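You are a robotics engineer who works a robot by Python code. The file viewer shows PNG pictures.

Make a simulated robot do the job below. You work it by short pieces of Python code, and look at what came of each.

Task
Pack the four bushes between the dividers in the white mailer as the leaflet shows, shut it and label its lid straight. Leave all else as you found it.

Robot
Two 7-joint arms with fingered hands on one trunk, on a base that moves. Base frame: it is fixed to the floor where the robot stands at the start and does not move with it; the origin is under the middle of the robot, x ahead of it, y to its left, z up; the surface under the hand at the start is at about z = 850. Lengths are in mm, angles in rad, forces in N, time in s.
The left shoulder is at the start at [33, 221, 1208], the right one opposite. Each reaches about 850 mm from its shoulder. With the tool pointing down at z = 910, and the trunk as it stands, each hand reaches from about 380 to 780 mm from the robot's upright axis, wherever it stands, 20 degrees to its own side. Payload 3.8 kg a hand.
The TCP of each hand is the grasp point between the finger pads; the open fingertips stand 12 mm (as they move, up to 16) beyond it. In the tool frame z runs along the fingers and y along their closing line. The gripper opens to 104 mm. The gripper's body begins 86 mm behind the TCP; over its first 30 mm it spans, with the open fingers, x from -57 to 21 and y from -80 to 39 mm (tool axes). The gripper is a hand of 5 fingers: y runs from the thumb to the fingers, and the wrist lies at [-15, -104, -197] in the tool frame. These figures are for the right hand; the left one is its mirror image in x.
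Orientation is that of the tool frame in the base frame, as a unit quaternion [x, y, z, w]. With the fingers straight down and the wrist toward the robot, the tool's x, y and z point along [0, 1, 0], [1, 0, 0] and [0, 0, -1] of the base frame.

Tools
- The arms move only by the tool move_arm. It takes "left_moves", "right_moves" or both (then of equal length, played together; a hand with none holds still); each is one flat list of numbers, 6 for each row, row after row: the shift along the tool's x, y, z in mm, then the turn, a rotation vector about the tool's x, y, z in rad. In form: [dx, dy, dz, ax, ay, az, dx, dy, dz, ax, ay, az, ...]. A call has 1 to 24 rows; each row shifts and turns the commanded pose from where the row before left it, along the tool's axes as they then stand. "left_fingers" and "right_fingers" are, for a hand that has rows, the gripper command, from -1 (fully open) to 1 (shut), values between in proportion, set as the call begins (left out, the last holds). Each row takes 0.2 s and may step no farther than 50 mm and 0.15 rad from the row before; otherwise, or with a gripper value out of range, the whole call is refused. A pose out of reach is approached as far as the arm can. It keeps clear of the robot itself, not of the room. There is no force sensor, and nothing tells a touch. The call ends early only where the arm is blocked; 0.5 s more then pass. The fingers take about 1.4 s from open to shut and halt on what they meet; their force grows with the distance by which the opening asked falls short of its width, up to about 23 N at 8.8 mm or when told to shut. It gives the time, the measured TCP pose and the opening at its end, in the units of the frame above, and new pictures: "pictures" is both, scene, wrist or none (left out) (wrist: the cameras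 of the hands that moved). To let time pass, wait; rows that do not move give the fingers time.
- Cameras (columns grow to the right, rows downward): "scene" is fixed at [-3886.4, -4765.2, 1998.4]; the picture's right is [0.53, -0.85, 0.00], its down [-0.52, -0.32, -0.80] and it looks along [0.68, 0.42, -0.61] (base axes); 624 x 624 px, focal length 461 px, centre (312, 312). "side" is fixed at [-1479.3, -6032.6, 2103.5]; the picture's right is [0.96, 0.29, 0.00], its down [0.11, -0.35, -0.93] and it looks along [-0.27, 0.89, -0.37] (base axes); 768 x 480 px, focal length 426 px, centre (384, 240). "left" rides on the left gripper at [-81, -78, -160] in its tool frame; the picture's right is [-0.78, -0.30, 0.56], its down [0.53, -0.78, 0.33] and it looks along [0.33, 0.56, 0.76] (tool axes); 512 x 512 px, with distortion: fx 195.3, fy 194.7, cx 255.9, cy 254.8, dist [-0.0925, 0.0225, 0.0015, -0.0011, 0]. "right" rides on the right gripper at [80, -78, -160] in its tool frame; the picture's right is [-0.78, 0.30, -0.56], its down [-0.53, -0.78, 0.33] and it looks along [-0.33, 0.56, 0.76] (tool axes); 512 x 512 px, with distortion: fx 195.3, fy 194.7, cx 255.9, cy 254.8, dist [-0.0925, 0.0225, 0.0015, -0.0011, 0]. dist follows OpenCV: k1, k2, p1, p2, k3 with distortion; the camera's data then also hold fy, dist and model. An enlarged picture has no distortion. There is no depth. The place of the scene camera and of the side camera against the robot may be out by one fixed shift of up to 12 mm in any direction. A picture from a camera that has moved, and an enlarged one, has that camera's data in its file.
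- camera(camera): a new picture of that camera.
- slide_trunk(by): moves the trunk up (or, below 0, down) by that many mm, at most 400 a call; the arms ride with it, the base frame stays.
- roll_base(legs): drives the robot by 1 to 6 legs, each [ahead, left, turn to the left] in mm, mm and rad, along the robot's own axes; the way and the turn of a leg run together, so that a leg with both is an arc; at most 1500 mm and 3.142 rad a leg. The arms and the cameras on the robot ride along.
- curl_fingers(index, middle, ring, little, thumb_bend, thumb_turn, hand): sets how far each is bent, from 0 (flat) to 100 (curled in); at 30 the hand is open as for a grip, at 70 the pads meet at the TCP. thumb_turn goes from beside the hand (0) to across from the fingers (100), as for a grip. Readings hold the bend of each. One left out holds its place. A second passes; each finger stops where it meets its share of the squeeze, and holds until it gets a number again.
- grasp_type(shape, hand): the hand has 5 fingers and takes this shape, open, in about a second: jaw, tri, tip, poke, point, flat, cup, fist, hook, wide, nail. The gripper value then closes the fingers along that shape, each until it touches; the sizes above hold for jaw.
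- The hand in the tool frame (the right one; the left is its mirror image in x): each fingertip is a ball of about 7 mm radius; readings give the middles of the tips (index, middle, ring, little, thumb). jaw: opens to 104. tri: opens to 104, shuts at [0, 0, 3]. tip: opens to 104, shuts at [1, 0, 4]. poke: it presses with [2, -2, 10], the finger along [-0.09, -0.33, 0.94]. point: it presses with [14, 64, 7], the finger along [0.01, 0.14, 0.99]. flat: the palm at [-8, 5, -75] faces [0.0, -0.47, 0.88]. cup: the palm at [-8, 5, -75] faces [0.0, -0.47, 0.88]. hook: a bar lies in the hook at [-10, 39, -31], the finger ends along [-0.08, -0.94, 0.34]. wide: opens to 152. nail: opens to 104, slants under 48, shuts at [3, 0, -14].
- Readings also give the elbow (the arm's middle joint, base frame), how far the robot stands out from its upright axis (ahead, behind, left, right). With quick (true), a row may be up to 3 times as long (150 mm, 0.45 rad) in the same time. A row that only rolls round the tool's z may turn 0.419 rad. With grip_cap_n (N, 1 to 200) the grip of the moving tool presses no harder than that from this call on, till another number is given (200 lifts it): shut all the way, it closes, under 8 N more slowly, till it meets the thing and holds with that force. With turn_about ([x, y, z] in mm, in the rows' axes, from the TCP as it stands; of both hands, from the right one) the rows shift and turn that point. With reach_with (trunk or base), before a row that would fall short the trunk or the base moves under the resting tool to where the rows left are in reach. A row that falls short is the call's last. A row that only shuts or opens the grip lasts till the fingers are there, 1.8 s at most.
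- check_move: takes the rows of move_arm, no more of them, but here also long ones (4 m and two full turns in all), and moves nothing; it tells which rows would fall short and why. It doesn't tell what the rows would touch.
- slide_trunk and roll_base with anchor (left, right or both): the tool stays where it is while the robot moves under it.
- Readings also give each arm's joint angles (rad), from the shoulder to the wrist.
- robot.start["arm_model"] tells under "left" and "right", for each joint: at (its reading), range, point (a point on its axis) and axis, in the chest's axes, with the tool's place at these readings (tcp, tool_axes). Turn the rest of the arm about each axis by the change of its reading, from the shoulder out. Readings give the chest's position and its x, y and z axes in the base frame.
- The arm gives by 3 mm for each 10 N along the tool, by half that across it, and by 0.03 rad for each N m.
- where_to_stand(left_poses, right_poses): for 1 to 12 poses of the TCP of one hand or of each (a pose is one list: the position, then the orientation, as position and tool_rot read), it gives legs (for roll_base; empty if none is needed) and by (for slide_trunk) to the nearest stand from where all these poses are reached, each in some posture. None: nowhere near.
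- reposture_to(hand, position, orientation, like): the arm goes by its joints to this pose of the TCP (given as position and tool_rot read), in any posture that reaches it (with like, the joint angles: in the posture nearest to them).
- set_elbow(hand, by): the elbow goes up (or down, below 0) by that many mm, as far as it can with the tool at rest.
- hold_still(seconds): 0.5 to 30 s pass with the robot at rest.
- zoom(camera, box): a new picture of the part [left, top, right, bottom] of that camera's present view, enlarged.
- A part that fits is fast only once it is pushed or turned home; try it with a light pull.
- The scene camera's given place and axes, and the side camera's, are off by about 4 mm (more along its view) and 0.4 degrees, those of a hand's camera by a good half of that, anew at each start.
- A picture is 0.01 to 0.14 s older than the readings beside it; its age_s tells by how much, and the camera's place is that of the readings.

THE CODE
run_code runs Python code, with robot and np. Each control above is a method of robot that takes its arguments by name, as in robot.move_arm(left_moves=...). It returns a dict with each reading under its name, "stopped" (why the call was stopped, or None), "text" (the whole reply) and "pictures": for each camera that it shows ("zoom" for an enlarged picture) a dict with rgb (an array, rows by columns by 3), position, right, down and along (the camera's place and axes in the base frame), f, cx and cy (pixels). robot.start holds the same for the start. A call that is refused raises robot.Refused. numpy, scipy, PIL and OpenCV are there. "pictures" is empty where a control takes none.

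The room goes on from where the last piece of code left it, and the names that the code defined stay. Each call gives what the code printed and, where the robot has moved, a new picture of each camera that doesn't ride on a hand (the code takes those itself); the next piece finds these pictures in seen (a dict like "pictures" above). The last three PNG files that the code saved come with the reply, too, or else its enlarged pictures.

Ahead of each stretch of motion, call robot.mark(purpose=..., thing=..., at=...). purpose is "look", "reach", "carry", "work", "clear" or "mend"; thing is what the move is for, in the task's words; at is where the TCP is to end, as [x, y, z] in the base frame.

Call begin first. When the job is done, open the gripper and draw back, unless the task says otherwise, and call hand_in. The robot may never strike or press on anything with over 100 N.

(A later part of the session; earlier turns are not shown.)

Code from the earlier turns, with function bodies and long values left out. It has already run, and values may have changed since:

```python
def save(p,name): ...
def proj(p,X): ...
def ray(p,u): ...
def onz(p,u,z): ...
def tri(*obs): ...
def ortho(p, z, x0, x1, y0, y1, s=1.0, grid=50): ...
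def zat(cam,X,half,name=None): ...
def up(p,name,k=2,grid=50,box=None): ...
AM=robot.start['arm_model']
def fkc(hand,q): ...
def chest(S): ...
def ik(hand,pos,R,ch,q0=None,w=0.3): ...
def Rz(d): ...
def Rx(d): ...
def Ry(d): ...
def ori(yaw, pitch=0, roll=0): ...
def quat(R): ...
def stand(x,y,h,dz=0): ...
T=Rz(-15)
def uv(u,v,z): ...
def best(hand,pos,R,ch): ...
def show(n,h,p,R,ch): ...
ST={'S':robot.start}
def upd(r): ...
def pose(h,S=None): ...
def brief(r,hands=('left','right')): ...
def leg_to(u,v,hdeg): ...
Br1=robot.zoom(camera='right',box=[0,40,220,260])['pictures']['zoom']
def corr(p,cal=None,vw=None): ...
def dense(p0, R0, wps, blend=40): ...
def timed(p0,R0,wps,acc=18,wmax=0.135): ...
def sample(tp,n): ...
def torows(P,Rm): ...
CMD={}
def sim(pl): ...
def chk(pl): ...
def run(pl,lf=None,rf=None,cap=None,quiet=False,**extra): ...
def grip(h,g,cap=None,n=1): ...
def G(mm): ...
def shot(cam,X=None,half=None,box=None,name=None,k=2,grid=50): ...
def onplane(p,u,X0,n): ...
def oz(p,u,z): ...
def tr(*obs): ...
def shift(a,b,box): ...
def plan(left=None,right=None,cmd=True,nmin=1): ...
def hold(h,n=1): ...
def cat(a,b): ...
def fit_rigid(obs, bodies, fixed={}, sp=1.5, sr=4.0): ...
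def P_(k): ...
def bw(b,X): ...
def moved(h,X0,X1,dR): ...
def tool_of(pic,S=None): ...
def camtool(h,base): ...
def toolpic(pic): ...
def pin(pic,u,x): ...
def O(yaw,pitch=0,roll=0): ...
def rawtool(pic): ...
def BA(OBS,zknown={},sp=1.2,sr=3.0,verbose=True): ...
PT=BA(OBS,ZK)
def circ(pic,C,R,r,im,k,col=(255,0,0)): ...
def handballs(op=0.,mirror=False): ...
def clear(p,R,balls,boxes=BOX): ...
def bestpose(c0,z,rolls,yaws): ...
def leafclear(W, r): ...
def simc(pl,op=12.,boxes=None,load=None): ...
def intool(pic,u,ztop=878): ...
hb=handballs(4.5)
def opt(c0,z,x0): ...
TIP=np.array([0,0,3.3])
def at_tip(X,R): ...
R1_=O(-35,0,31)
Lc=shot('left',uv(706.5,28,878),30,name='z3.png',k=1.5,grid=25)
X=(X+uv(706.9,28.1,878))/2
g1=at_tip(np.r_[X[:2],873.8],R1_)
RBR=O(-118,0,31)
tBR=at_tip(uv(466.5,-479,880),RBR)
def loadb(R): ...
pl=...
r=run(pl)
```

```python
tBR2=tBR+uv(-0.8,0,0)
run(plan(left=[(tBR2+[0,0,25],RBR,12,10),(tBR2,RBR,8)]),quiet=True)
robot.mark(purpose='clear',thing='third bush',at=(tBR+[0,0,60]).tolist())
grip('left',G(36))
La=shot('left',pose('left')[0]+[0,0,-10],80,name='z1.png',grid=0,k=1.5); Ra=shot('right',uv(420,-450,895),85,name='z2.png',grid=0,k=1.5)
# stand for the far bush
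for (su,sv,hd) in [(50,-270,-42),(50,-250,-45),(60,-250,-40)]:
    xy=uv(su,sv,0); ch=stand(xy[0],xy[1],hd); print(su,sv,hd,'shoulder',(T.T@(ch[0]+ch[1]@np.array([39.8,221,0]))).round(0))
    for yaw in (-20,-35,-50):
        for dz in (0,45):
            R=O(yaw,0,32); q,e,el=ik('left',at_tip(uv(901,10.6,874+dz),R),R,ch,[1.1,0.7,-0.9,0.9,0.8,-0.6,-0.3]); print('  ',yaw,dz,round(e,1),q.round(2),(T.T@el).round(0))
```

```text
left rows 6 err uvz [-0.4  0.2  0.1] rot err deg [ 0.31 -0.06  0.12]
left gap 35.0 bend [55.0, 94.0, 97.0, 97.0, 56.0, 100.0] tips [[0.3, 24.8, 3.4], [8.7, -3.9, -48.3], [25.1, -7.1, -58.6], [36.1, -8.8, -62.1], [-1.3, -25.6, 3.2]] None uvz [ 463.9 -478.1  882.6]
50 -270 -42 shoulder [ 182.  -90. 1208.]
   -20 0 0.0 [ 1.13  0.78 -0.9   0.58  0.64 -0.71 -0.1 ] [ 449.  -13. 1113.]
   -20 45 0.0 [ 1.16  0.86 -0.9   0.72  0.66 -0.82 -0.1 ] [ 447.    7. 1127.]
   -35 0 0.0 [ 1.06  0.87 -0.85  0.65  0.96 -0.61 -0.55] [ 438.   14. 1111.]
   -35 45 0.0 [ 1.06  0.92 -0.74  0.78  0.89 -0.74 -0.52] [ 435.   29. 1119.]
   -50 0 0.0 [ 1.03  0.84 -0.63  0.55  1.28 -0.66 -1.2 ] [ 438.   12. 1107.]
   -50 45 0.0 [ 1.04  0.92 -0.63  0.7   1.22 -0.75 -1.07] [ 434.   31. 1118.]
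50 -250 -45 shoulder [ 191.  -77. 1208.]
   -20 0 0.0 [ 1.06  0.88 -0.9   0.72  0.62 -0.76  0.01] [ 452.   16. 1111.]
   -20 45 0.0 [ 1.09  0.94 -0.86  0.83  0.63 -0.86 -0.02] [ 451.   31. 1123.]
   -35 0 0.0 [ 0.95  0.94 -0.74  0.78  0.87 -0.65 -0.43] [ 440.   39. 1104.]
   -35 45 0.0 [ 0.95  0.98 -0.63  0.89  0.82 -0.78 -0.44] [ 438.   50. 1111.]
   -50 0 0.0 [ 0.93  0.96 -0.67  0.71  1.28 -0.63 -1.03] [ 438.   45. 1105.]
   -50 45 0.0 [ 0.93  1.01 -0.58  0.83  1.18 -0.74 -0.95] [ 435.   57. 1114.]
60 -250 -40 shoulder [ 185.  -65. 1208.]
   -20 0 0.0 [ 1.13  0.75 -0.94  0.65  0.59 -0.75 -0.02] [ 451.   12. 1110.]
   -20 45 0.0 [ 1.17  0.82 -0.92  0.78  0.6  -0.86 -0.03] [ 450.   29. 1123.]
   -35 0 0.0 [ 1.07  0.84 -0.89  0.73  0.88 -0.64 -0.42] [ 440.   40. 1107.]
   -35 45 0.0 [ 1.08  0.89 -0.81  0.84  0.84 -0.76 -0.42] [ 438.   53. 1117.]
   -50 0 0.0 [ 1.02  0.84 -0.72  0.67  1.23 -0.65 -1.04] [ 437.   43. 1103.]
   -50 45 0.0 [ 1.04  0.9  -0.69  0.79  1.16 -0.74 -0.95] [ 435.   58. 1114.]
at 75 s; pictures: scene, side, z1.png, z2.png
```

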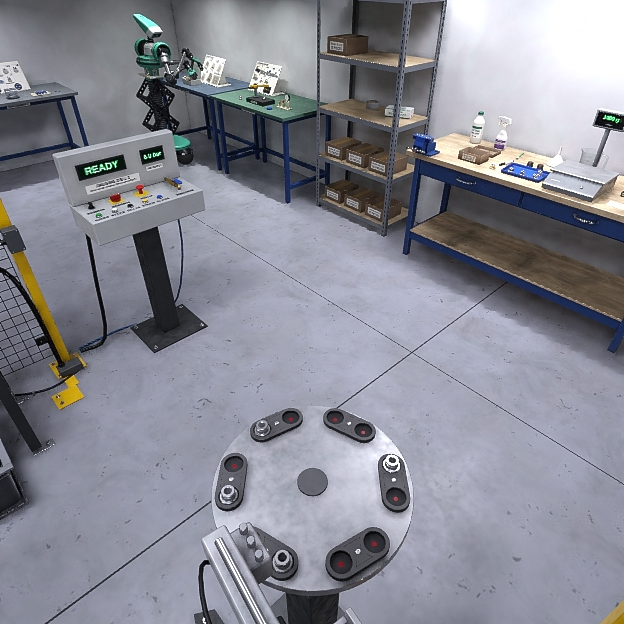

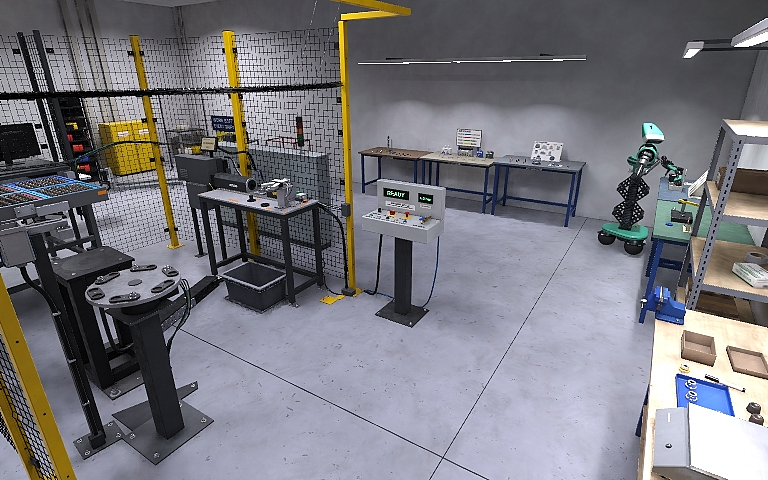

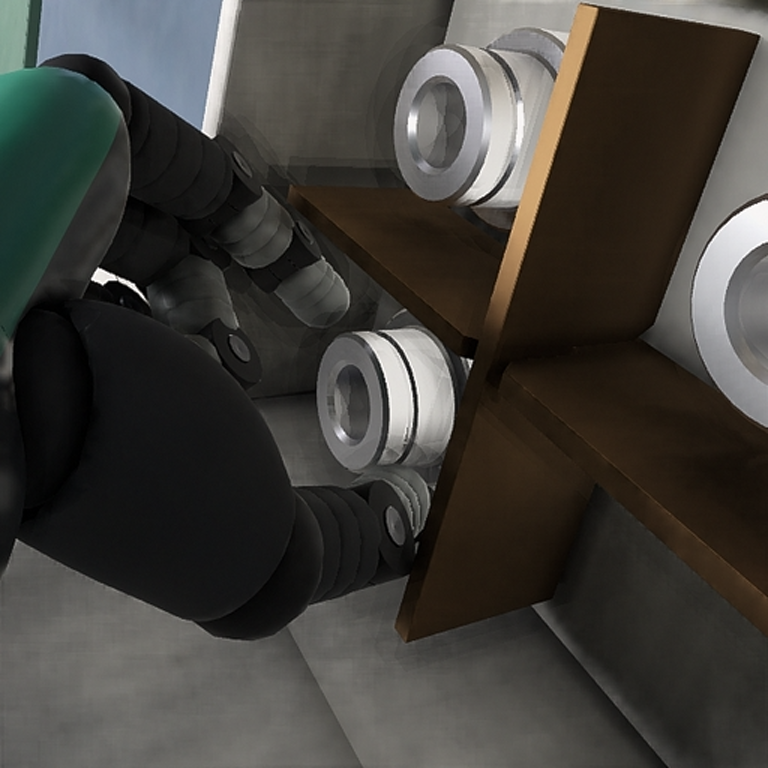

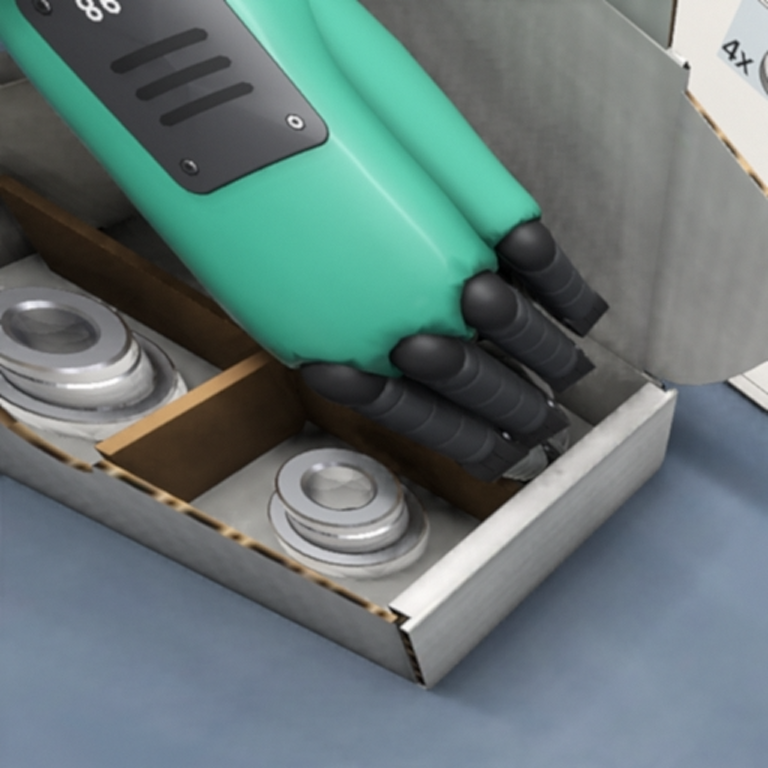

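```python
def track(h,q,P,Rm,chs):
    out=[];rg=np.array(AM[h]['range'])
    for p,R,ch in zip(P,Rm,chs):
        q,e,el=ik(h,p,R,ch,q); m=np.minimum(q-rg[:,0],rg[:,1]-q); out.append(np.r_[T.T@el,e,m.min(),m.argmin()+1])
    return q,np.array(out)
def standuv(u,v,hd): xy=uv(u,v,0); return stand(xy[0],xy[1],hd)
p0,R0_=CMD['left']; Rm_=O(-35,0,32); pm=uv(740,-60,965)
pl1=plan(left=[(p0+uv(-3,0,50),R0_,14,18),(uv(425,-430,955),O(-108,0,31),40,35),(uv(425,-290,965),O(-85,0,31),46,70),(uv(560,-160,970),O(-55,0,31),46,70),(pm,Rm_,46)]); simc(pl1,5)
q,o=track('left',np.array(ST['S']['left_joint angles']),*pl1['left'],[chest(ST['S'])]*99)
chs=[standuv(51+(50-51)*t,-305+45*t,-15.1-28*t) for t in np.linspace(0,1,8)]
q,o=track('left',q,[pm]*8,[Rm_]*8,chs); print(o.round(1)[[0,4,7]])
g2=at_tip(uv(901,10.6,873.8),Rm_); RBL=O(-62,0,32); tBL=at_tip(uv(467,-390,880.5),RBL)
P,Rm=sample(timed(pm,Rm_,[(g2+[0,0,42],Rm_,40),(g2,Rm_,20),(g2+[0,0,70],Rm_,30),(uv(640,-130,975),O(-45,0,32),46),(uv(440,-260,970),O(-55,0,32),46),(uv(440,-370,950),RBL,46),(tBL+[0,0,48],RBL,30),(tBL,RBL,30)]),30)
q,o=track('left',q,P,Rm,[chs[-1]]*99); print(o.round(1)[::2])
```

```text
left rows 19 ik err 0.0 margin 0.14 j 4 elbow low [ 325.  -34. 1050.] end [ 309.   70. 1102.] [ 1.15  0.64 -0.98  1.34  0.65 -1.03 -0.16]
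left near: {'back': (7.4, 0), 'right': (1.3, 0), 'A': (1.6, 0), 'B': (0.5, 0), 'lid': (8.5, 2), 'table': (22.2, 0)}
[[ 310.5   73.2 1101.6    0.     1.     6. ]
 [ 340.8  124.7 1122.6    0.     0.8    4. ]
 [ 364.2  148.9 1181.8    0.     0.7    4. ]]
[[ 364.2  148.9 1181.8    0.     0.7    4. ]
 [ 375.1  137.9 1167.5    0.     0.8    4. ]
 [ 400.2  106.1 1141.4    0.     1.2    4. ]
 [ 429.9   57.  1124.9    0.     0.9    4. ]
 [ 438.8   33.6 1116.3    0.     0.7    4. ]
 [ 431.7   57.5 1131.4    0.     0.9    4. ]
 [ 397.9  111.1 1148.6    0.     1.1    4. ]
 [ 370.7  142.8 1175.1    0.     0.8    4. ]
 [ 352.5  158.7 1197.4    0.     0.5    4. ]
 [ 346.1  163.2 1205.1    0.     0.2    4. ]
 [ 358.4  153.9 1187.9    0.8    0.     4. ]
 [ 413.1   92.6 1147.7   31.8    0.     4. ]
 [ 445.7   17.7 1116.8   24.     0.     4. ]
 [ 450.7  -17.6 1100.8    0.     0.1    4. ]
 [ 449.5  -32.7 1090.2    0.     0.3    4. ]
 [ 444.1  -31.6 1079.2    0.     0.3    4. ]]
at 75 s; pictures: none, as the robot has not moved
```

```python
Rm_=O(-28,0,32); pm=uv(750,-50,965)
pl1=plan(left=[(p0+uv(-3,0,50),R0_,14,18),(uv(422,-430,955),O(-108,0,31),40,35),(uv(422,-290,965),O(-85,0,31),46,70),(uv(560,-160,970),O(-55,0,31),46,70),(pm,Rm_,46)]); simc(pl1,5)
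q,o=track('left',np.array(ST['S']['left_joint angles']),*pl1['left'],[chest(ST['S'])]*99)
chs=[standuv(51,-305+85*t,-15.1-27*t) for t in np.linspace(0,1,8)]
q,o=track('left',q,[pm]*8,[Rm_]*8,chs); print(o.round(1)[[0,4,7]])
g2=at_tip(uv(901,10.6,873.8),Rm_)
P,Rm=sample(timed(pm,Rm_,[(g2+[0,0,42],Rm_,40),(g2,Rm_,20),(g2+[0,0,70],Rm_,30),(uv(580,-200,950),O(-20,0,32),46,70),(uv(420,-270,950),O(-20,0,32),46,60),(uv(425,-380,950),O(-45,0,32),46),(tBL+[0,0,48],RBL,30),(tBL,RBL,30)]),30)
q,o=track('left',q,P,Rm,[chs[-1]]*99); print(o.round(2)[::2])
```

```text
left rows 19 ik err 0.0 margin 0.13 j 4 elbow low [ 325.  -34. 1050.] end [ 318.   57. 1104.] [ 1.17  0.58 -0.98  1.26  0.57 -1.07 -0.06]
left near: {'back': (7.4, 0), 'right': (1.3, 0), 'A': (1.6, 0), 'B': (0.5, 0), 'lid': (8.4, 2), 'table': (22.2, 0)}
[[ 320.    60.  1103.2    0.     0.9    6. ]
 [ 358.2  122.4 1110.8    0.     0.8    6. ]
 [ 389.6  158.3 1143.     0.     0.7    4. ]]
[[ 389.6   158.27 1142.96    0.      0.74    4.  ]
 [ 399.07  144.38 1133.53    0.      0.9     6.  ]
 [ 422.13  105.57 1119.36    0.      1.05    6.  ]
 [ 443.81   58.11 1115.35    0.      0.8     4.  ]
 [ 446.01   52.33 1115.62    0.      0.75    4.  ]
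 [ 433.74   86.7  1122.48    0.      1.05    6.  ]
 [ 414.68  117.96 1120.81    0.      0.85    6.  ]
 [ 408.04  125.24 1117.02    0.      0.64    6.  ]
 [ 410.99  112.86 1103.7     0.      0.41    6.  ]
 [ 418.21   82.18 1081.65    0.      0.16    6.  ]
 [ 452.3    41.75 1124.14    0.      0.01    6.  ]
 [ 476.48  -42.58 1197.17    0.      0.01    6.  ]
 [ 471.92  -92.36 1201.93    0.      0.11    6.  ]
 [ 471.04  -97.3  1209.83    0.      0.31    6.  ]
 [ 475.33  -68.23 1208.59    0.      0.4     4.  ]
 [ 474.2   -73.92 1190.58    0.      0.45    4.  ]]
at 75 s; pictures: none, as the robot has not moved
```

```python
robot.mark(purpose='reach',thing='fourth bush',at=g2.tolist())
run(pl1)
Ra=shot('right',uv(425,-432,890),75,name='z2.png',grid=0,k=1.5)
before={h:pose(h) for h in('left','right')}
lg=leg_to(51,-220,-42); print(lg)
r=upd(robot.roll_base(legs=[lg],anchor='left')); brief(r)
Lc=shot('left',uv(901,10.6,878),30,name='z3.png',k=1.5,grid=25)
```

```text
left rows 19 err uvz [-0.9 -0.   2.6] rot err deg [-0.19 -0.06  0.28]
t 79.0 stopped None base [-29.7, -307.8, -0.264] chest [-37.3, -305.5, 1210.8]
  left xyz [ 710.6 -242.2  967.6] uvz [749.1 -50.  967.6] gap 35.0 elbow uv [ 317.   58. 1105.] q [ 1.18  0.59 -0.98  1.27  0.57 -1.08 -0.05]
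[-20.094376899180656, 83.39635206424991, -0.4690382858376184]
t 83.7 stopped None base [-10.0, -228.0, -0.751] chest [-13.3, -222.4, 1210.8]
  left xyz [ 710.5 -256.1  966.4] uvz [752.6 -63.5 966.4] gap 35.0 elbow uv [ 396.  148. 1142.] q [ 0.88  1.24 -0.84  1.76  0.6  -1.2   0.36]
  right xyz [ -52.  -725.  1036.1] uvz [ 137.4 -713.8 1036.1] gap 103.8 elbow uv [-154. -574.  986.] q [-0.22  0.61  0.91  2.5   1.06 -1.81  0.08]
at 84 s; pictures: scene, side, z2.png, z3.png
```

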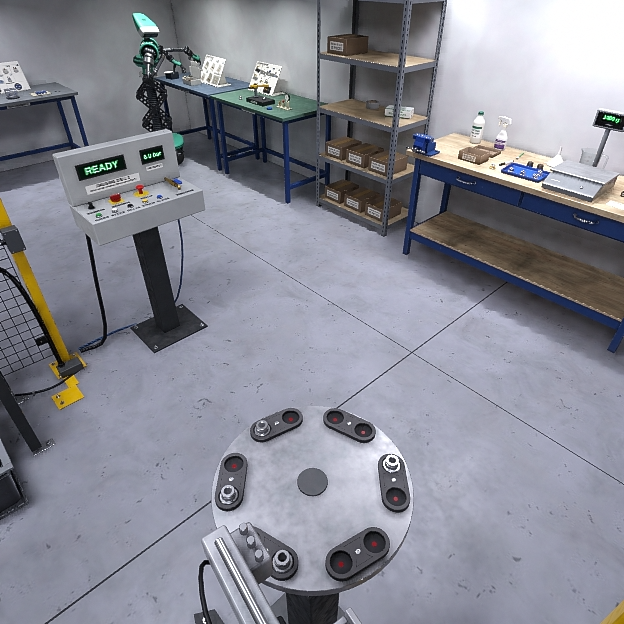

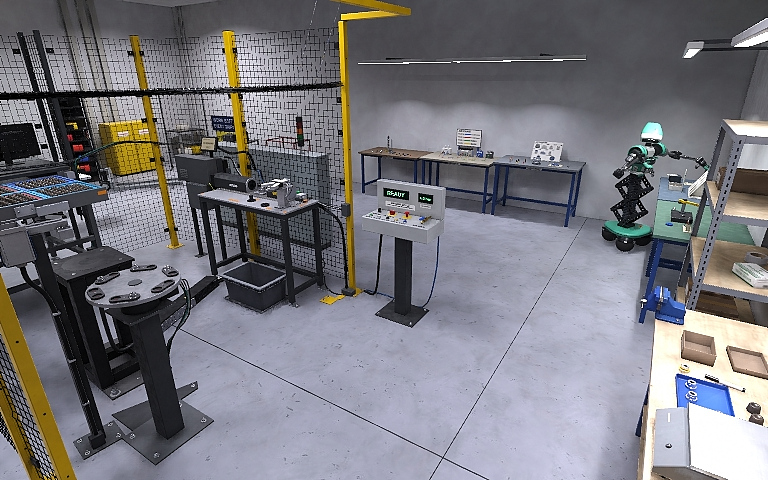

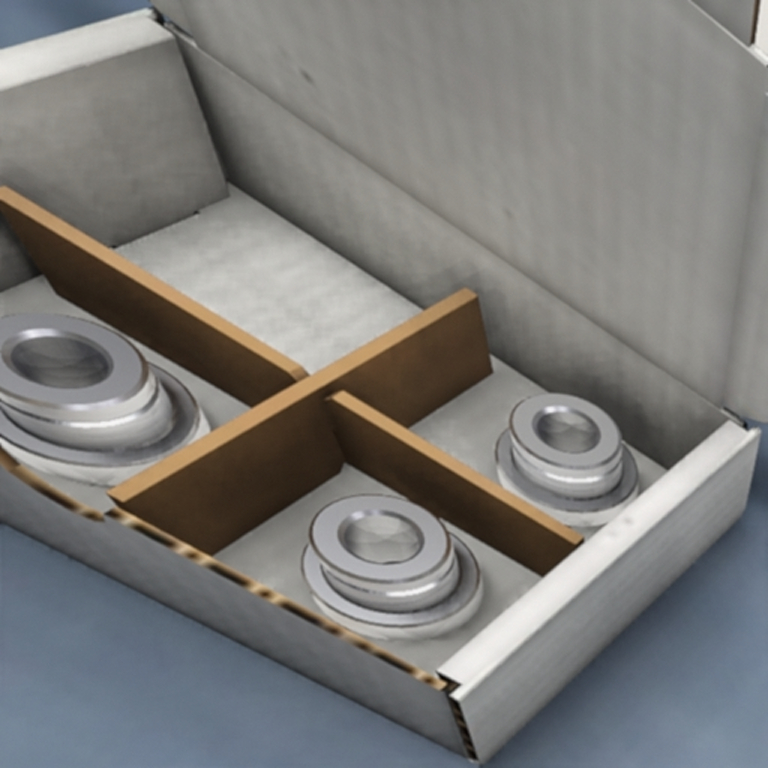

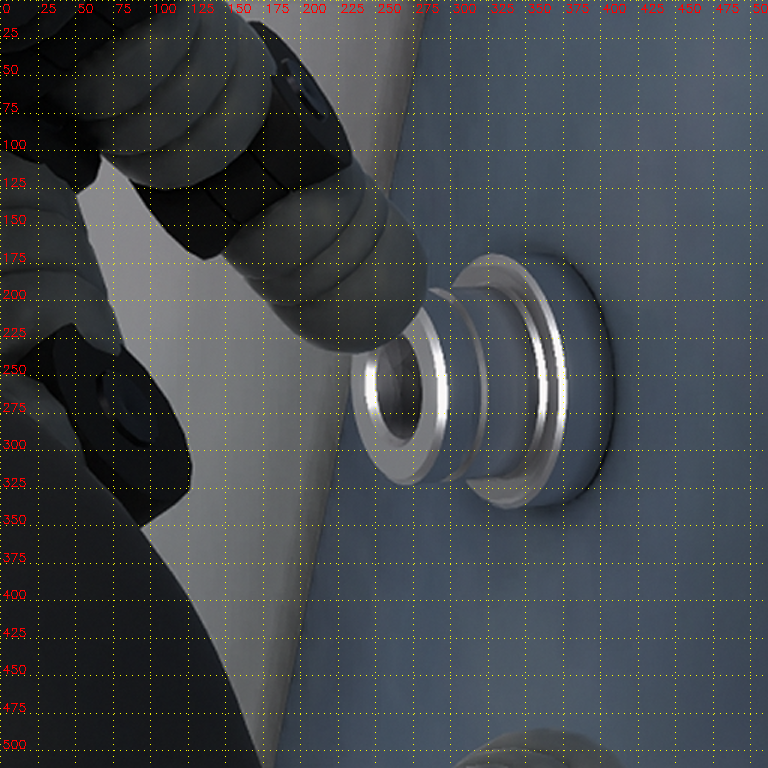

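```python
CMD['left']=pose('left'); CMD['right']=pose('right')
print(oz(Lc,(264,254),878))
pl=plan(left=[(g2+[0,0,42],Rm_,40)]); simc(pl,10)
run(pl,lf=G(48))
Lc=shot('left',uv(901,10.6,878),30,name='z3.png',k=1.5,grid=25)
```

```text
[898.9   8.4 878. ]
left rows 6 ik err 0.0 margin 0.78 j 4 elbow low [ 439.   71. 1117.] end [ 446.   55. 1119.] [ 1.12  0.87 -0.87  0.81  0.69 -0.81 -0.17]
left near: {}
left rows 6 err uvz [-0.9  0.9  1. ] rot err deg [0.03 0.25 0.28]
t 85.5 stopped None base [-10.1, -228.1, -0.751] chest [-13.4, -224.5, 1211.2]
  left xyz [ 871.2 -223.1  919.6] uvz [899.3  10.  919.6] gap 46.4 elbow uv [ 445.   56. 1117.] q [ 1.1   0.87 -0.84  0.82  0.68 -0.83 -0.18]
at 86 s; pictures: scene, side, z3.png
```

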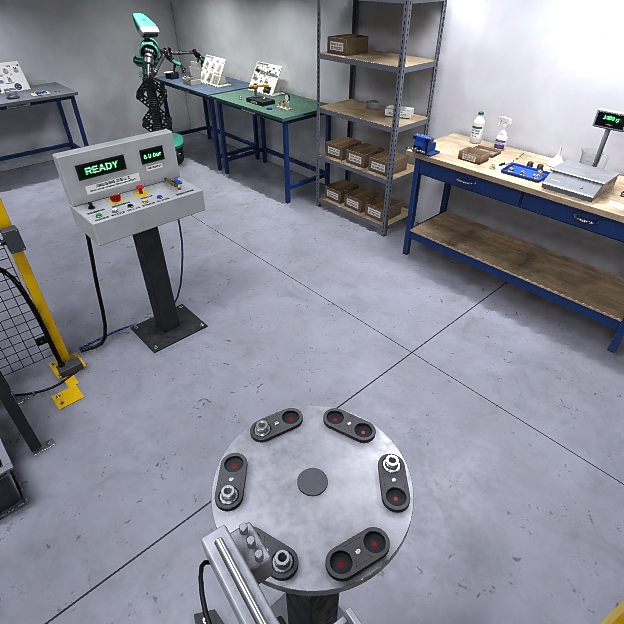

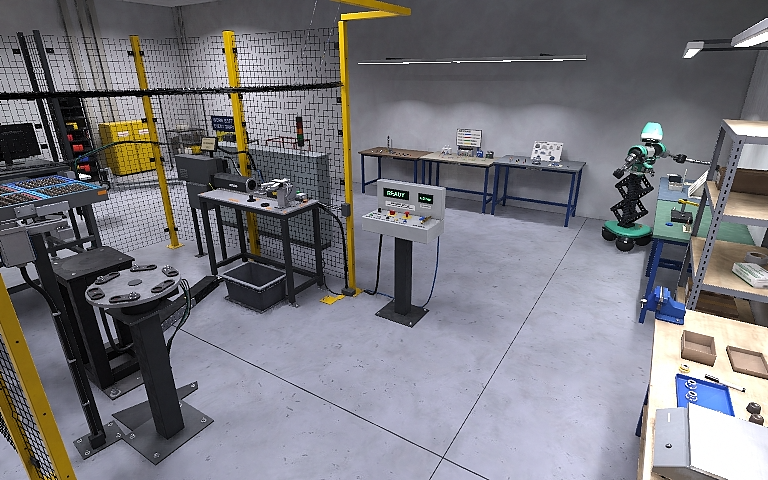

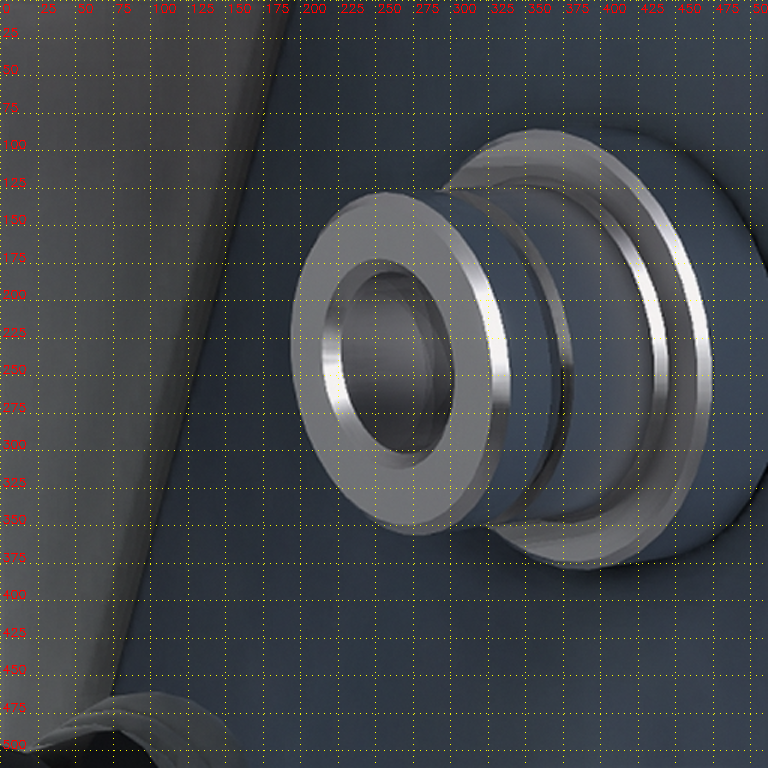

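```python
CMD['left']=((CMD['left'][0]+pose('left')[0])/2,CMD['left'][1])
X=intool(Lc,(260,242)); print((T.T@X).round(1),oz(Lc,(260,242),878))
X=(X+uv(900.5,10,878))/2
g2=at_tip(np.r_[X[:2],873.8],Rm_)
run(plan(left=[(g2,Rm_,12)],nmin=4),quiet=True)
grip('left',1)
RBL=O(-62,0,32); tBL=at_tip(uv(467,-390,880.5),RBL); print({k:round(float(v),1) for k,v in clear(T.T@tBL,RBL,hb).items()})
for y1,y2,z1 in [(-35,-45,950),(-45,-55,945),(-40,-62,945)]:
    pl=plan(left=[(g2+[0,0,65],Rm_,25,30),(uv(590,-200,z1),O(y1,0,32),46,70),(uv(430,-255,z1+5),O(y2,0,32),46,50),(uv(430,-360,z1+5),RBL,46,30),(tBL+uv(-6,0,48),RBL,25)]); simc(pl,0,load=loadb(Rm_))
```

```text
[900.4   9.1 878. ] [901.9   9.5 878. ]
left rows 4 err uvz [-0.2 -1.4  2.1] rot err deg [-0.03  0.2   0.15]
left gap 24.5 bend [62.0, 96.0, 98.0, 99.0, 59.0, 100.0] tips [[-0.2, 17.3, 4.6], [9.2, -4.3, -52.4], [24.3, -7.5, -59.9], [36.4, -7.6, -66.4], [-1.4, -21.5, 2.7]] None uvz [899.5   6.6 876.9]
{'front': 42.6, 'back': 5.5, 'left': 0.6, 'right': 68.1, 'A': 0.6, 'B': 0.3, 'lid': 1.4}
left rows 20 ik err 0.7 margin 0.01 j 4 elbow low [ 425.  -33. 1042.] end [ 425.  -33. 1042.] [ 0.95  0.52 -1.26  2.15  0.19 -1.67  0.52]
left near: {'table': (-9.2, 0), 'lid': (7.4, 20), 'left': (8.9, 18), 'A': (17.6, 19), 'back': (11.3, 20)}
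left rows 20 ik err 11.7 margin 0.01 j 4 elbow low [ 443.  -35. 1070.] end [ 443.  -35. 1070.] [ 1.08  0.55 -1.38  2.15  0.27 -1.65  0.63]
left near: {'table': (-9.2, 0), 'lid': (7.4, 20), 'left': (5.6, 18), 'A': (16.6, 19), 'back': (11.3, 20)}
left rows 20 ik err 17.8 margin 0.01 j 4 elbow low [ 442.  -35. 1069.] end [ 442.  -35. 1069.] [ 1.08  0.55 -1.38  2.15  0.27 -1.65  0.63]
left near: {'table': (-9.2, 0), 'lid': (7.4, 20), 'left': (5.6, 18), 'A': (16.6, 19), 'back': (11.3, 20)}
at 89 s; pictures: scene, side
```

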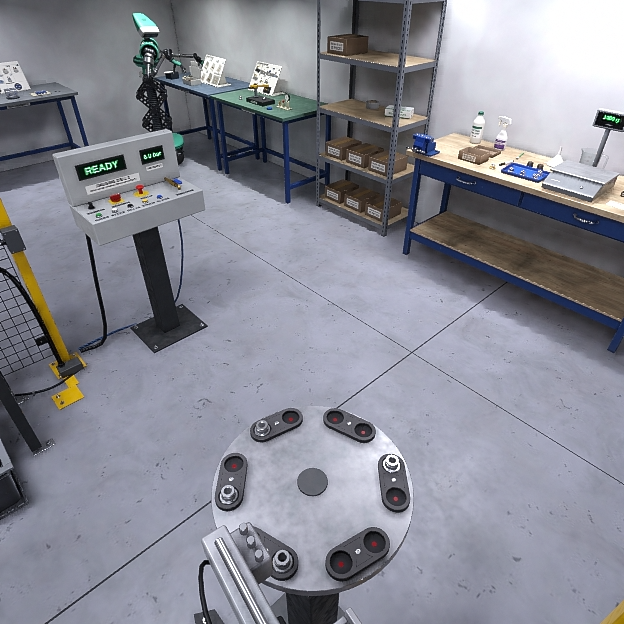

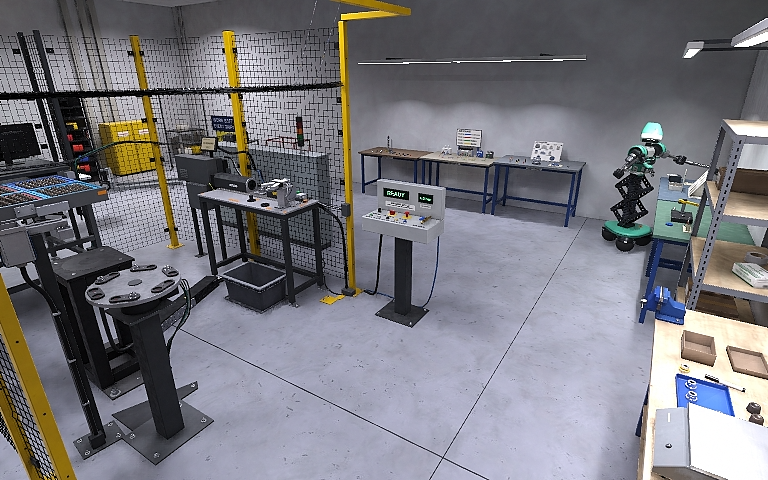

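```python
pm=uv(540,-200,960); Rm2=O(-40,0,32)
pl=plan(left=[(g2+[0,0,65],Rm_,25,30),(pm,Rm2,46)]); simc(pl,0,load=loadb(Rm_))
q,o=track('left',np.array(ST['S']['left_joint angles']),*pl['left'],[chest(ST['S'])]*99)
chs=[standuv(49-154*t,-223-190*t,-43+27.7*t) for t in np.linspace(0,1,8)]
q,o=track('left',q,[pm]*8,[Rm2]*8,chs); print(o.round(2))
P,Rm=sample(timed(pm,Rm2,[(uv(430,-255,955),O(-50,0,32),46,50),(uv(430,-360,955),RBL,46,30),(tBL+uv(-6,0,48),RBL,25),(tBL,RBL,25)]),10)
q,o=track('left',q,P,Rm,[chs[-1]]*99); print(o.round(2)[::2],q)
```

```text
left rows 13 ik err 0.0 margin 0.1 j 4 elbow low [ 399.  124. 1100.] end [ 399.  124. 1100.] [ 0.77  1.1  -0.94  2.41  0.36 -1.66  0.66]
left near: {'table': (-9.2, 0)}
[[ 398.7   124.35 1101.56    0.      0.1     4.  ]
 [ 353.22  121.22 1105.39    0.      0.17    4.  ]
 [ 309.08  111.59 1105.53    0.      0.25    4.  ]
 [ 267.38   96.   1102.91    0.      0.35    4.  ]
 [ 228.8    75.08 1098.9     0.      0.47    4.  ]
 [ 193.72   49.43 1094.96    0.      0.6     4.  ]
 [ 162.27   19.48 1092.41    0.      0.74    4.  ]
 [ 134.47  -14.69 1092.38    0.      0.91    4.  ]]
[[ 134.47  -14.7  1092.39    0.      0.91    4.  ]
 [ 115.77    2.85 1089.5     0.      0.72    4.  ]
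 [ 104.32    8.6  1082.15    0.      0.48    4.  ]
 [ 136.53  -34.85 1069.1     0.      0.57    4.  ]
 [ 150.26  -66.99 1057.69    0.      0.74    4.  ]
 [ 145.23  -73.23 1045.86    0.      0.82    4.  ]] [ 0.95536619  0.51607646 -1.15617497  1.69492446  0.49283289 -0.9754295
 -0.11053504]
at 89 s; pictures: none, as the robot has not moved
```

```python
robot.mark(purpose='carry',thing='fourth bush',at=tBL.tolist())
run(pl)
lg=leg_to(-105,-413,-15.3); print(lg)
r=upd(robot.roll_base(legs=[lg],anchor='left')); brief(r); print(r['left_fingertips'])
CMD['left']=pose('left'); CMD['right']=pose('right')
La=shot('left',name='z1.png',grid=0,k=1.5); Ra=shot('right',name='z2.png',grid=0,k=1.5)
```

```text
left rows 13 err uvz [ 4.7 -1.3  3.1] rot err deg [ 0.22 -0.03  0.28]
t 91.6 stopped None base [-10.1, -228.1, -0.751] chest [-13.3, -223.3, 1212.4]
  left xyz [ 474.  -335.4  963.1] uvz [ 544.7 -201.3  963.1] gap 22.8 elbow uv [ 399.  122. 1099.] q [ 0.78  1.08 -0.94  2.39  0.36 -1.66  0.64]
[-104.09433532707905, -224.21536197408213, 0.48396462444486754]
t 97.0 stopped None base [-203.6, -369.2, -0.25] chest [-210.5, -370.6, 1210.8]
  left xyz [ 476.  -324.4  962.4] uvz [ 543.7 -190.1  962.4] gap 22.5 elbow uv [ 136.  -13. 1095.] q [ 1.09  0.73 -1.    1.57  0.65 -1.07 -0.1 ]
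  right xyz [  -3.9 -829.1 1034.3] uvz [ 210.8 -801.9 1034.3] gap 103.8 elbow uv [-113. -819.  986.] q [-0.22  0.61  0.91  2.5   1.06 -1.82  0.08]
[[0.4, 15.5, 4.2], [9.1, -2.9, -57.6], [24.8, -3.8, -64.8], [37.4, -4.6, -71.6], [-0.8, -20.7, 3.3]]
at 97 s; pictures: scene, side, z1.png, z2.png
```

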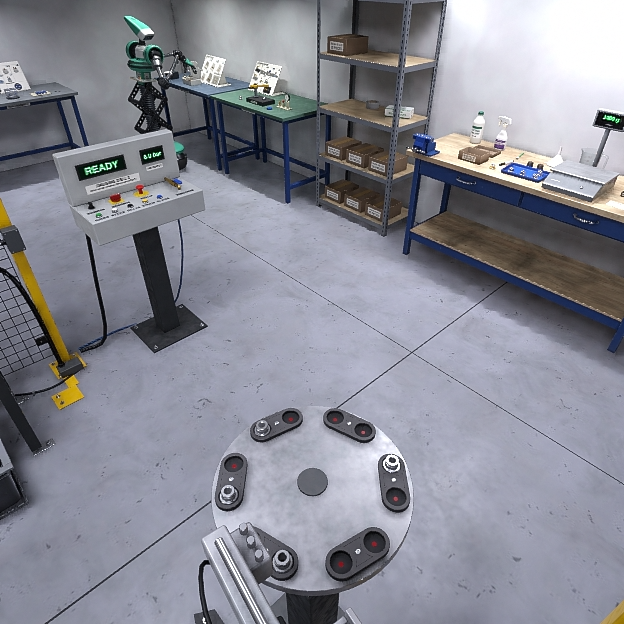

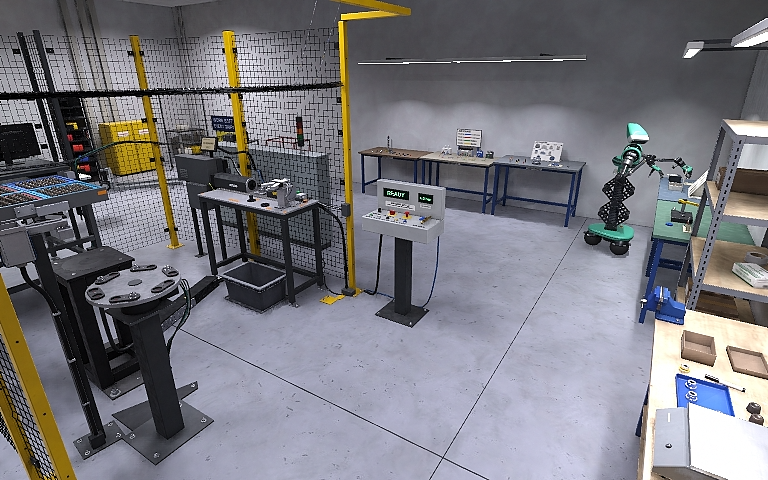

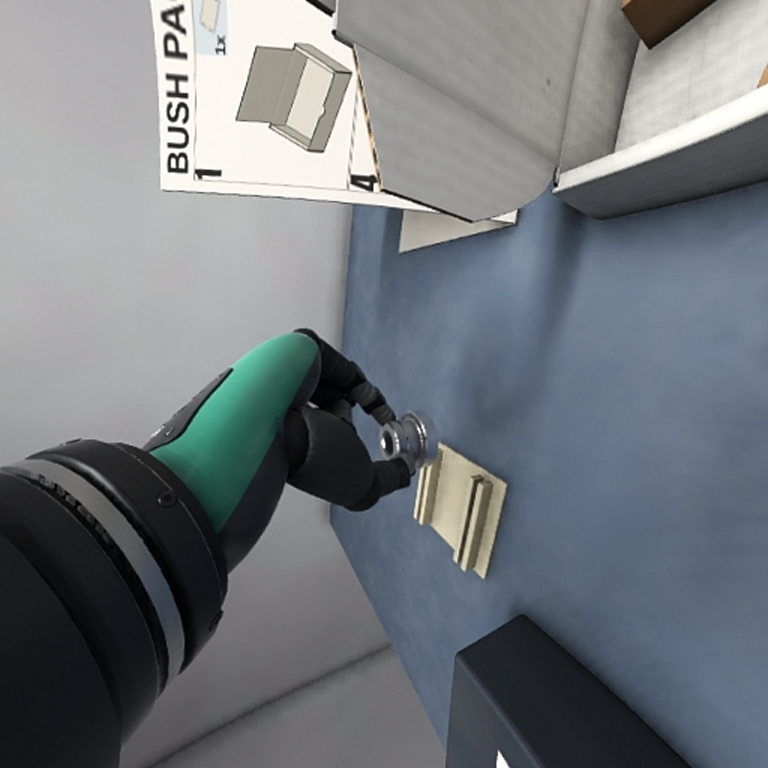

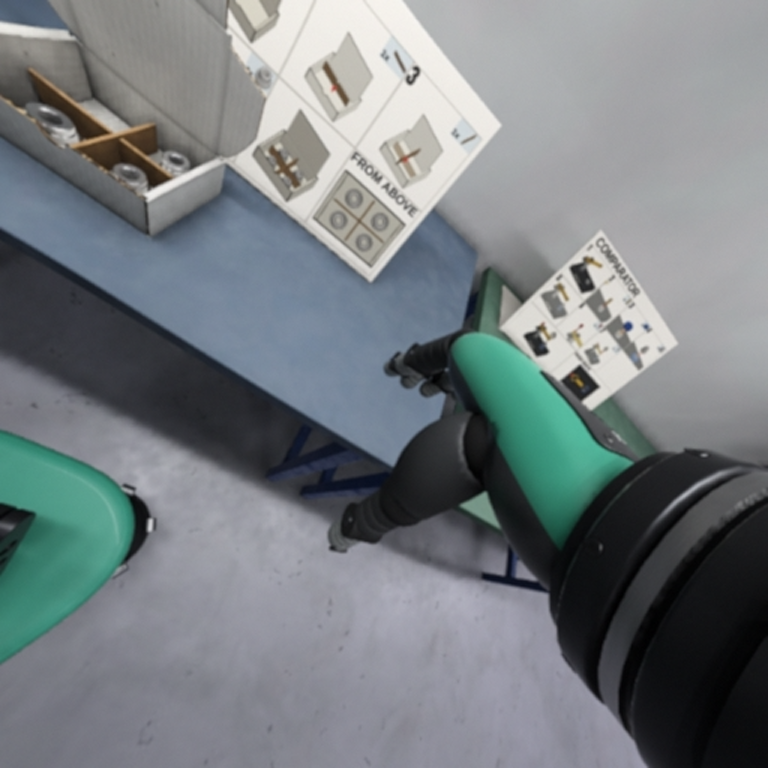

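```python
Wl=shot('left',box=[200,0,400,200],name='z1.png'); Wr=shot('right',box=[0,0,190,190],name='z2.png')
for k in ('oBL','oBR','oFR','oFL','lid top R','notch R'): print(k,proj(corr(Wl),PT[k])[0].round(0),proj(corr(Wr),PT[k])[0].round(0))
def onu(p,u,U): return (T.T@onplane(p,u,uv(U,0,0),T[:,0])).round(1)
print('right wing',[onu(Br1,u,492)[1:].tolist() for u in [(342,330),(365,334),(390,329),(410,315),(426,262),(358,178),(356,163),(350,155),(355,85),(345,50),(325,17)]])
print('crease R',[onu(Br1,u,492)[1:].tolist() for u in [(340,310),(351,190)]],'crease L',[onu(Br1,u,492)[1:].tolist() for u in [(82,130),(40,20)]],'hinge',[onu(Br1,u,492)[1:].tolist() for u in [(100,170),(300,302)]],'flap crease',[onu(Br1,u,492)[1:].tolist() for u in [(170,5),(340,150)]])
```

```text
oBL [420. 325.] [131.  65.]
oBR [ 571. -449.] [399. 291.]
oFR [ 302382. -448703.] [264. 356.]
oFL [2007. -296.] [-121.   79.]
lid top R [  132. -1430.] [402.  58.]
notch R [ 4083. -3623.] [119. 249.]
right wing [[-514.6, 910.1], [-530.3, 921.9], [-545.4, 942.8], [-554.7, 966.4], [-553.9, 1010.4], [-511.4, 1025.9], [-509.5, 1032.2], [-506.3, 1033.6], [-505.1, 1063.7], [-499.7, 1072.5], [-491.0, 1077.1]]
crease R [[-511.4, 928.1], [-508.8, 1016.9]] crease L [[-360.8, 927.3], [-360.6, 978.2]] hinge [[-362.8, 904.9], [-484.3, 909.3]] flap crease [[-427.0, 1033.3], [-501.4, 1032.1]]
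at 97 s; pictures: z1.png, z2.png
```

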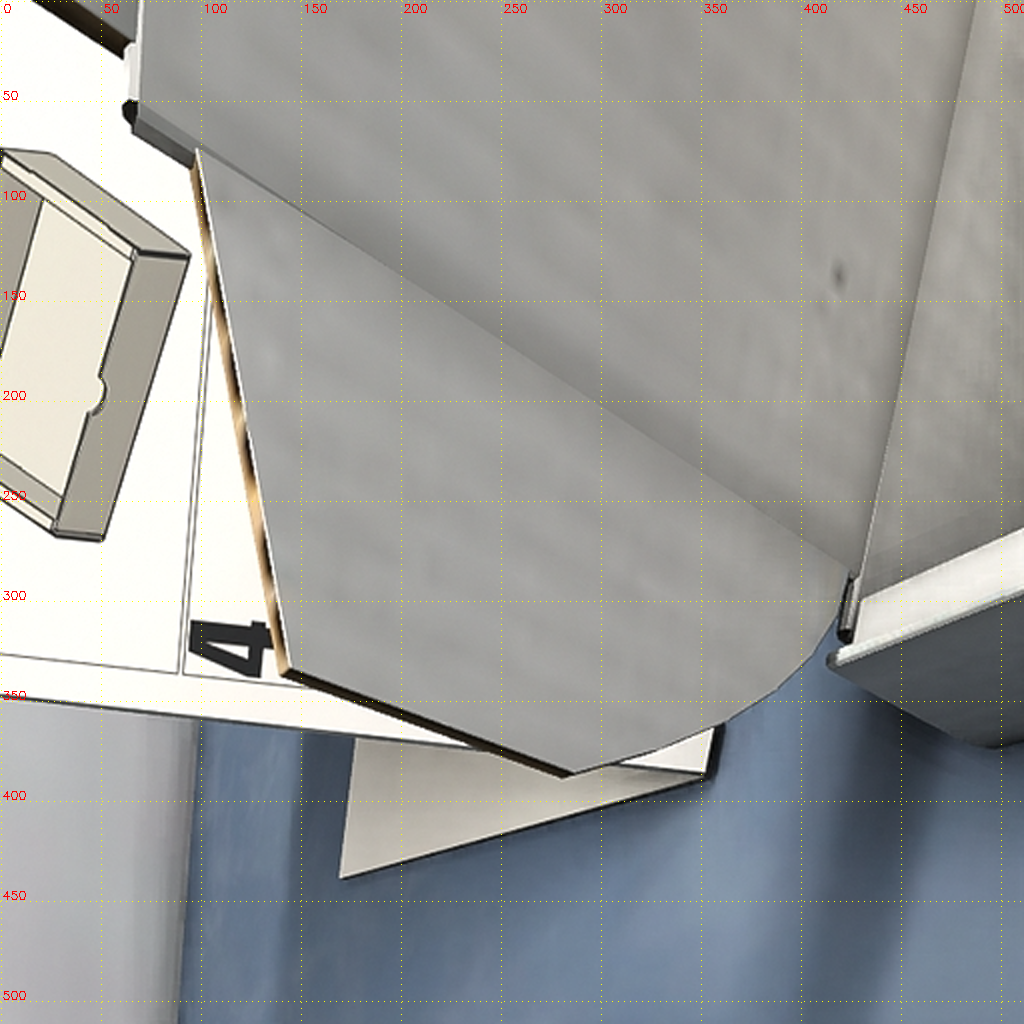

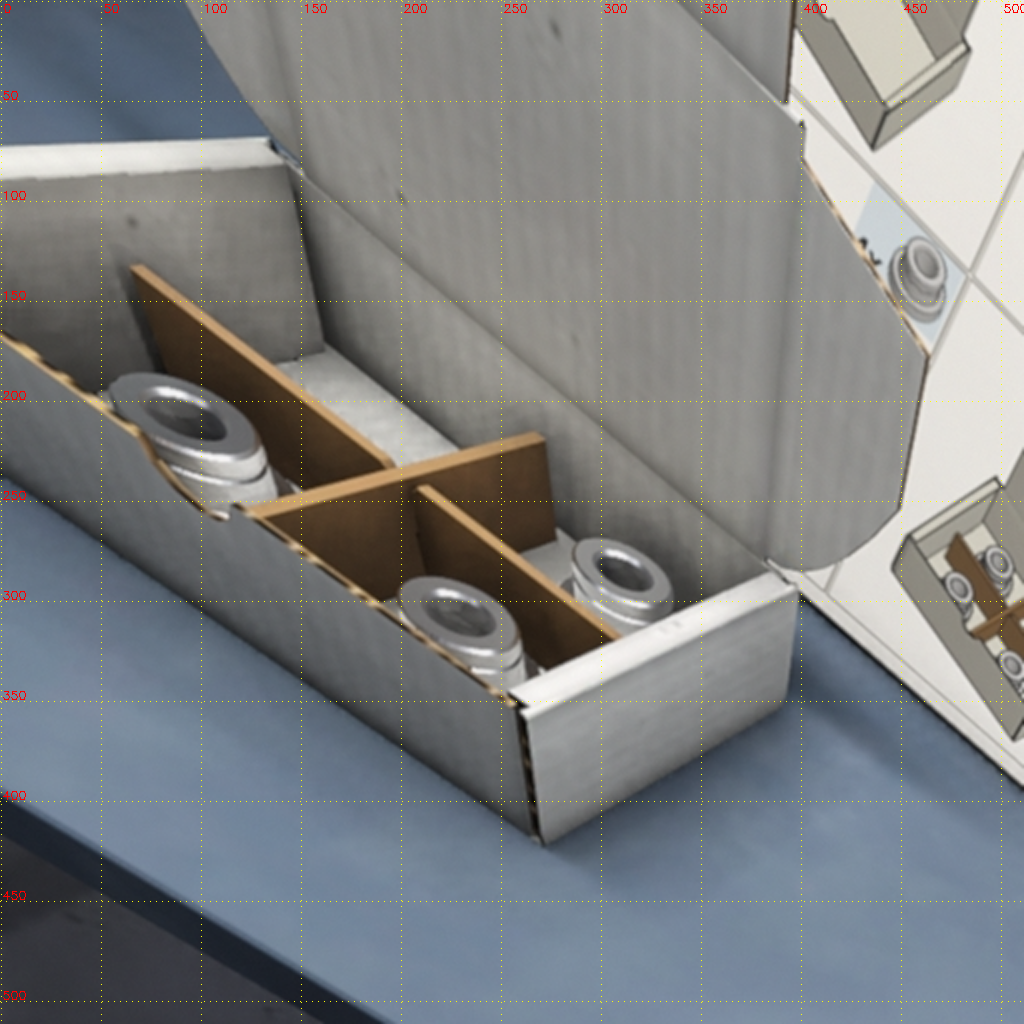

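```python
print('left wing',[onu(Wl,u,492)[1:].tolist() for u in [(424,288),(408,325),(361,362),(284,385),(144,332),(99,74),(70,55)]])
pl=plan(left=[(uv(425,-245,962),O(-50,0,32),46,50),(uv(428,-360,958),RBL,40,30),(tBL+uv(-8,0,50),RBL,25)]); simc(pl,0,load=loadb(Rm_))
r=run(pl)
La=shot('left',pose('left')[0]+[0,0,-25],100,name='z1.png'); Ra=shot('right',uv(440,-420,915),60,name='z2.png')
Sd=shot('side',uv(440,-440,960),8,name='z3.png',k=1.4,grid=0)
```

```text
left wing [[-352.0, 912.3], [-340.1, 916.7], [-324.3, 935.2], [-310.6, 964.5], [-311.0, 1008.9], [-353.0, 1023.6], [-353.0, 1029.6]]
left rows 10 ik err 0.0 margin 0.46 j 4 elbow low [ 153.  -66. 1064.] end [ 153.  -66. 1064.] [ 1.04  0.52 -1.15  1.78  0.57 -1.08 -0.1 ]
left near: {'left': (11.2, 8), 'A': (17.8, 10), 'back': (13.8, 10), 'lid': (9.4, 10)}
left rows 10 err uvz [-0.1  1.2  0.4] rot err deg [0.08 0.01 0.05]
t 99.5 stopped None base [-203.5, -369.1, -0.25] chest [-208.3, -370.4, 1211.2]
  left xyz [ 340.9 -494.7  933.7] uvz [ 457.3 -389.6  933.7] gap 22.0 elbow uv [ 155.  -65. 1064.] q [ 1.03  0.52 -1.14  1.79  0.56 -1.09 -0.11]
at 99 s; pictures: scene, side, z1.png, z2.png, z3.png
```

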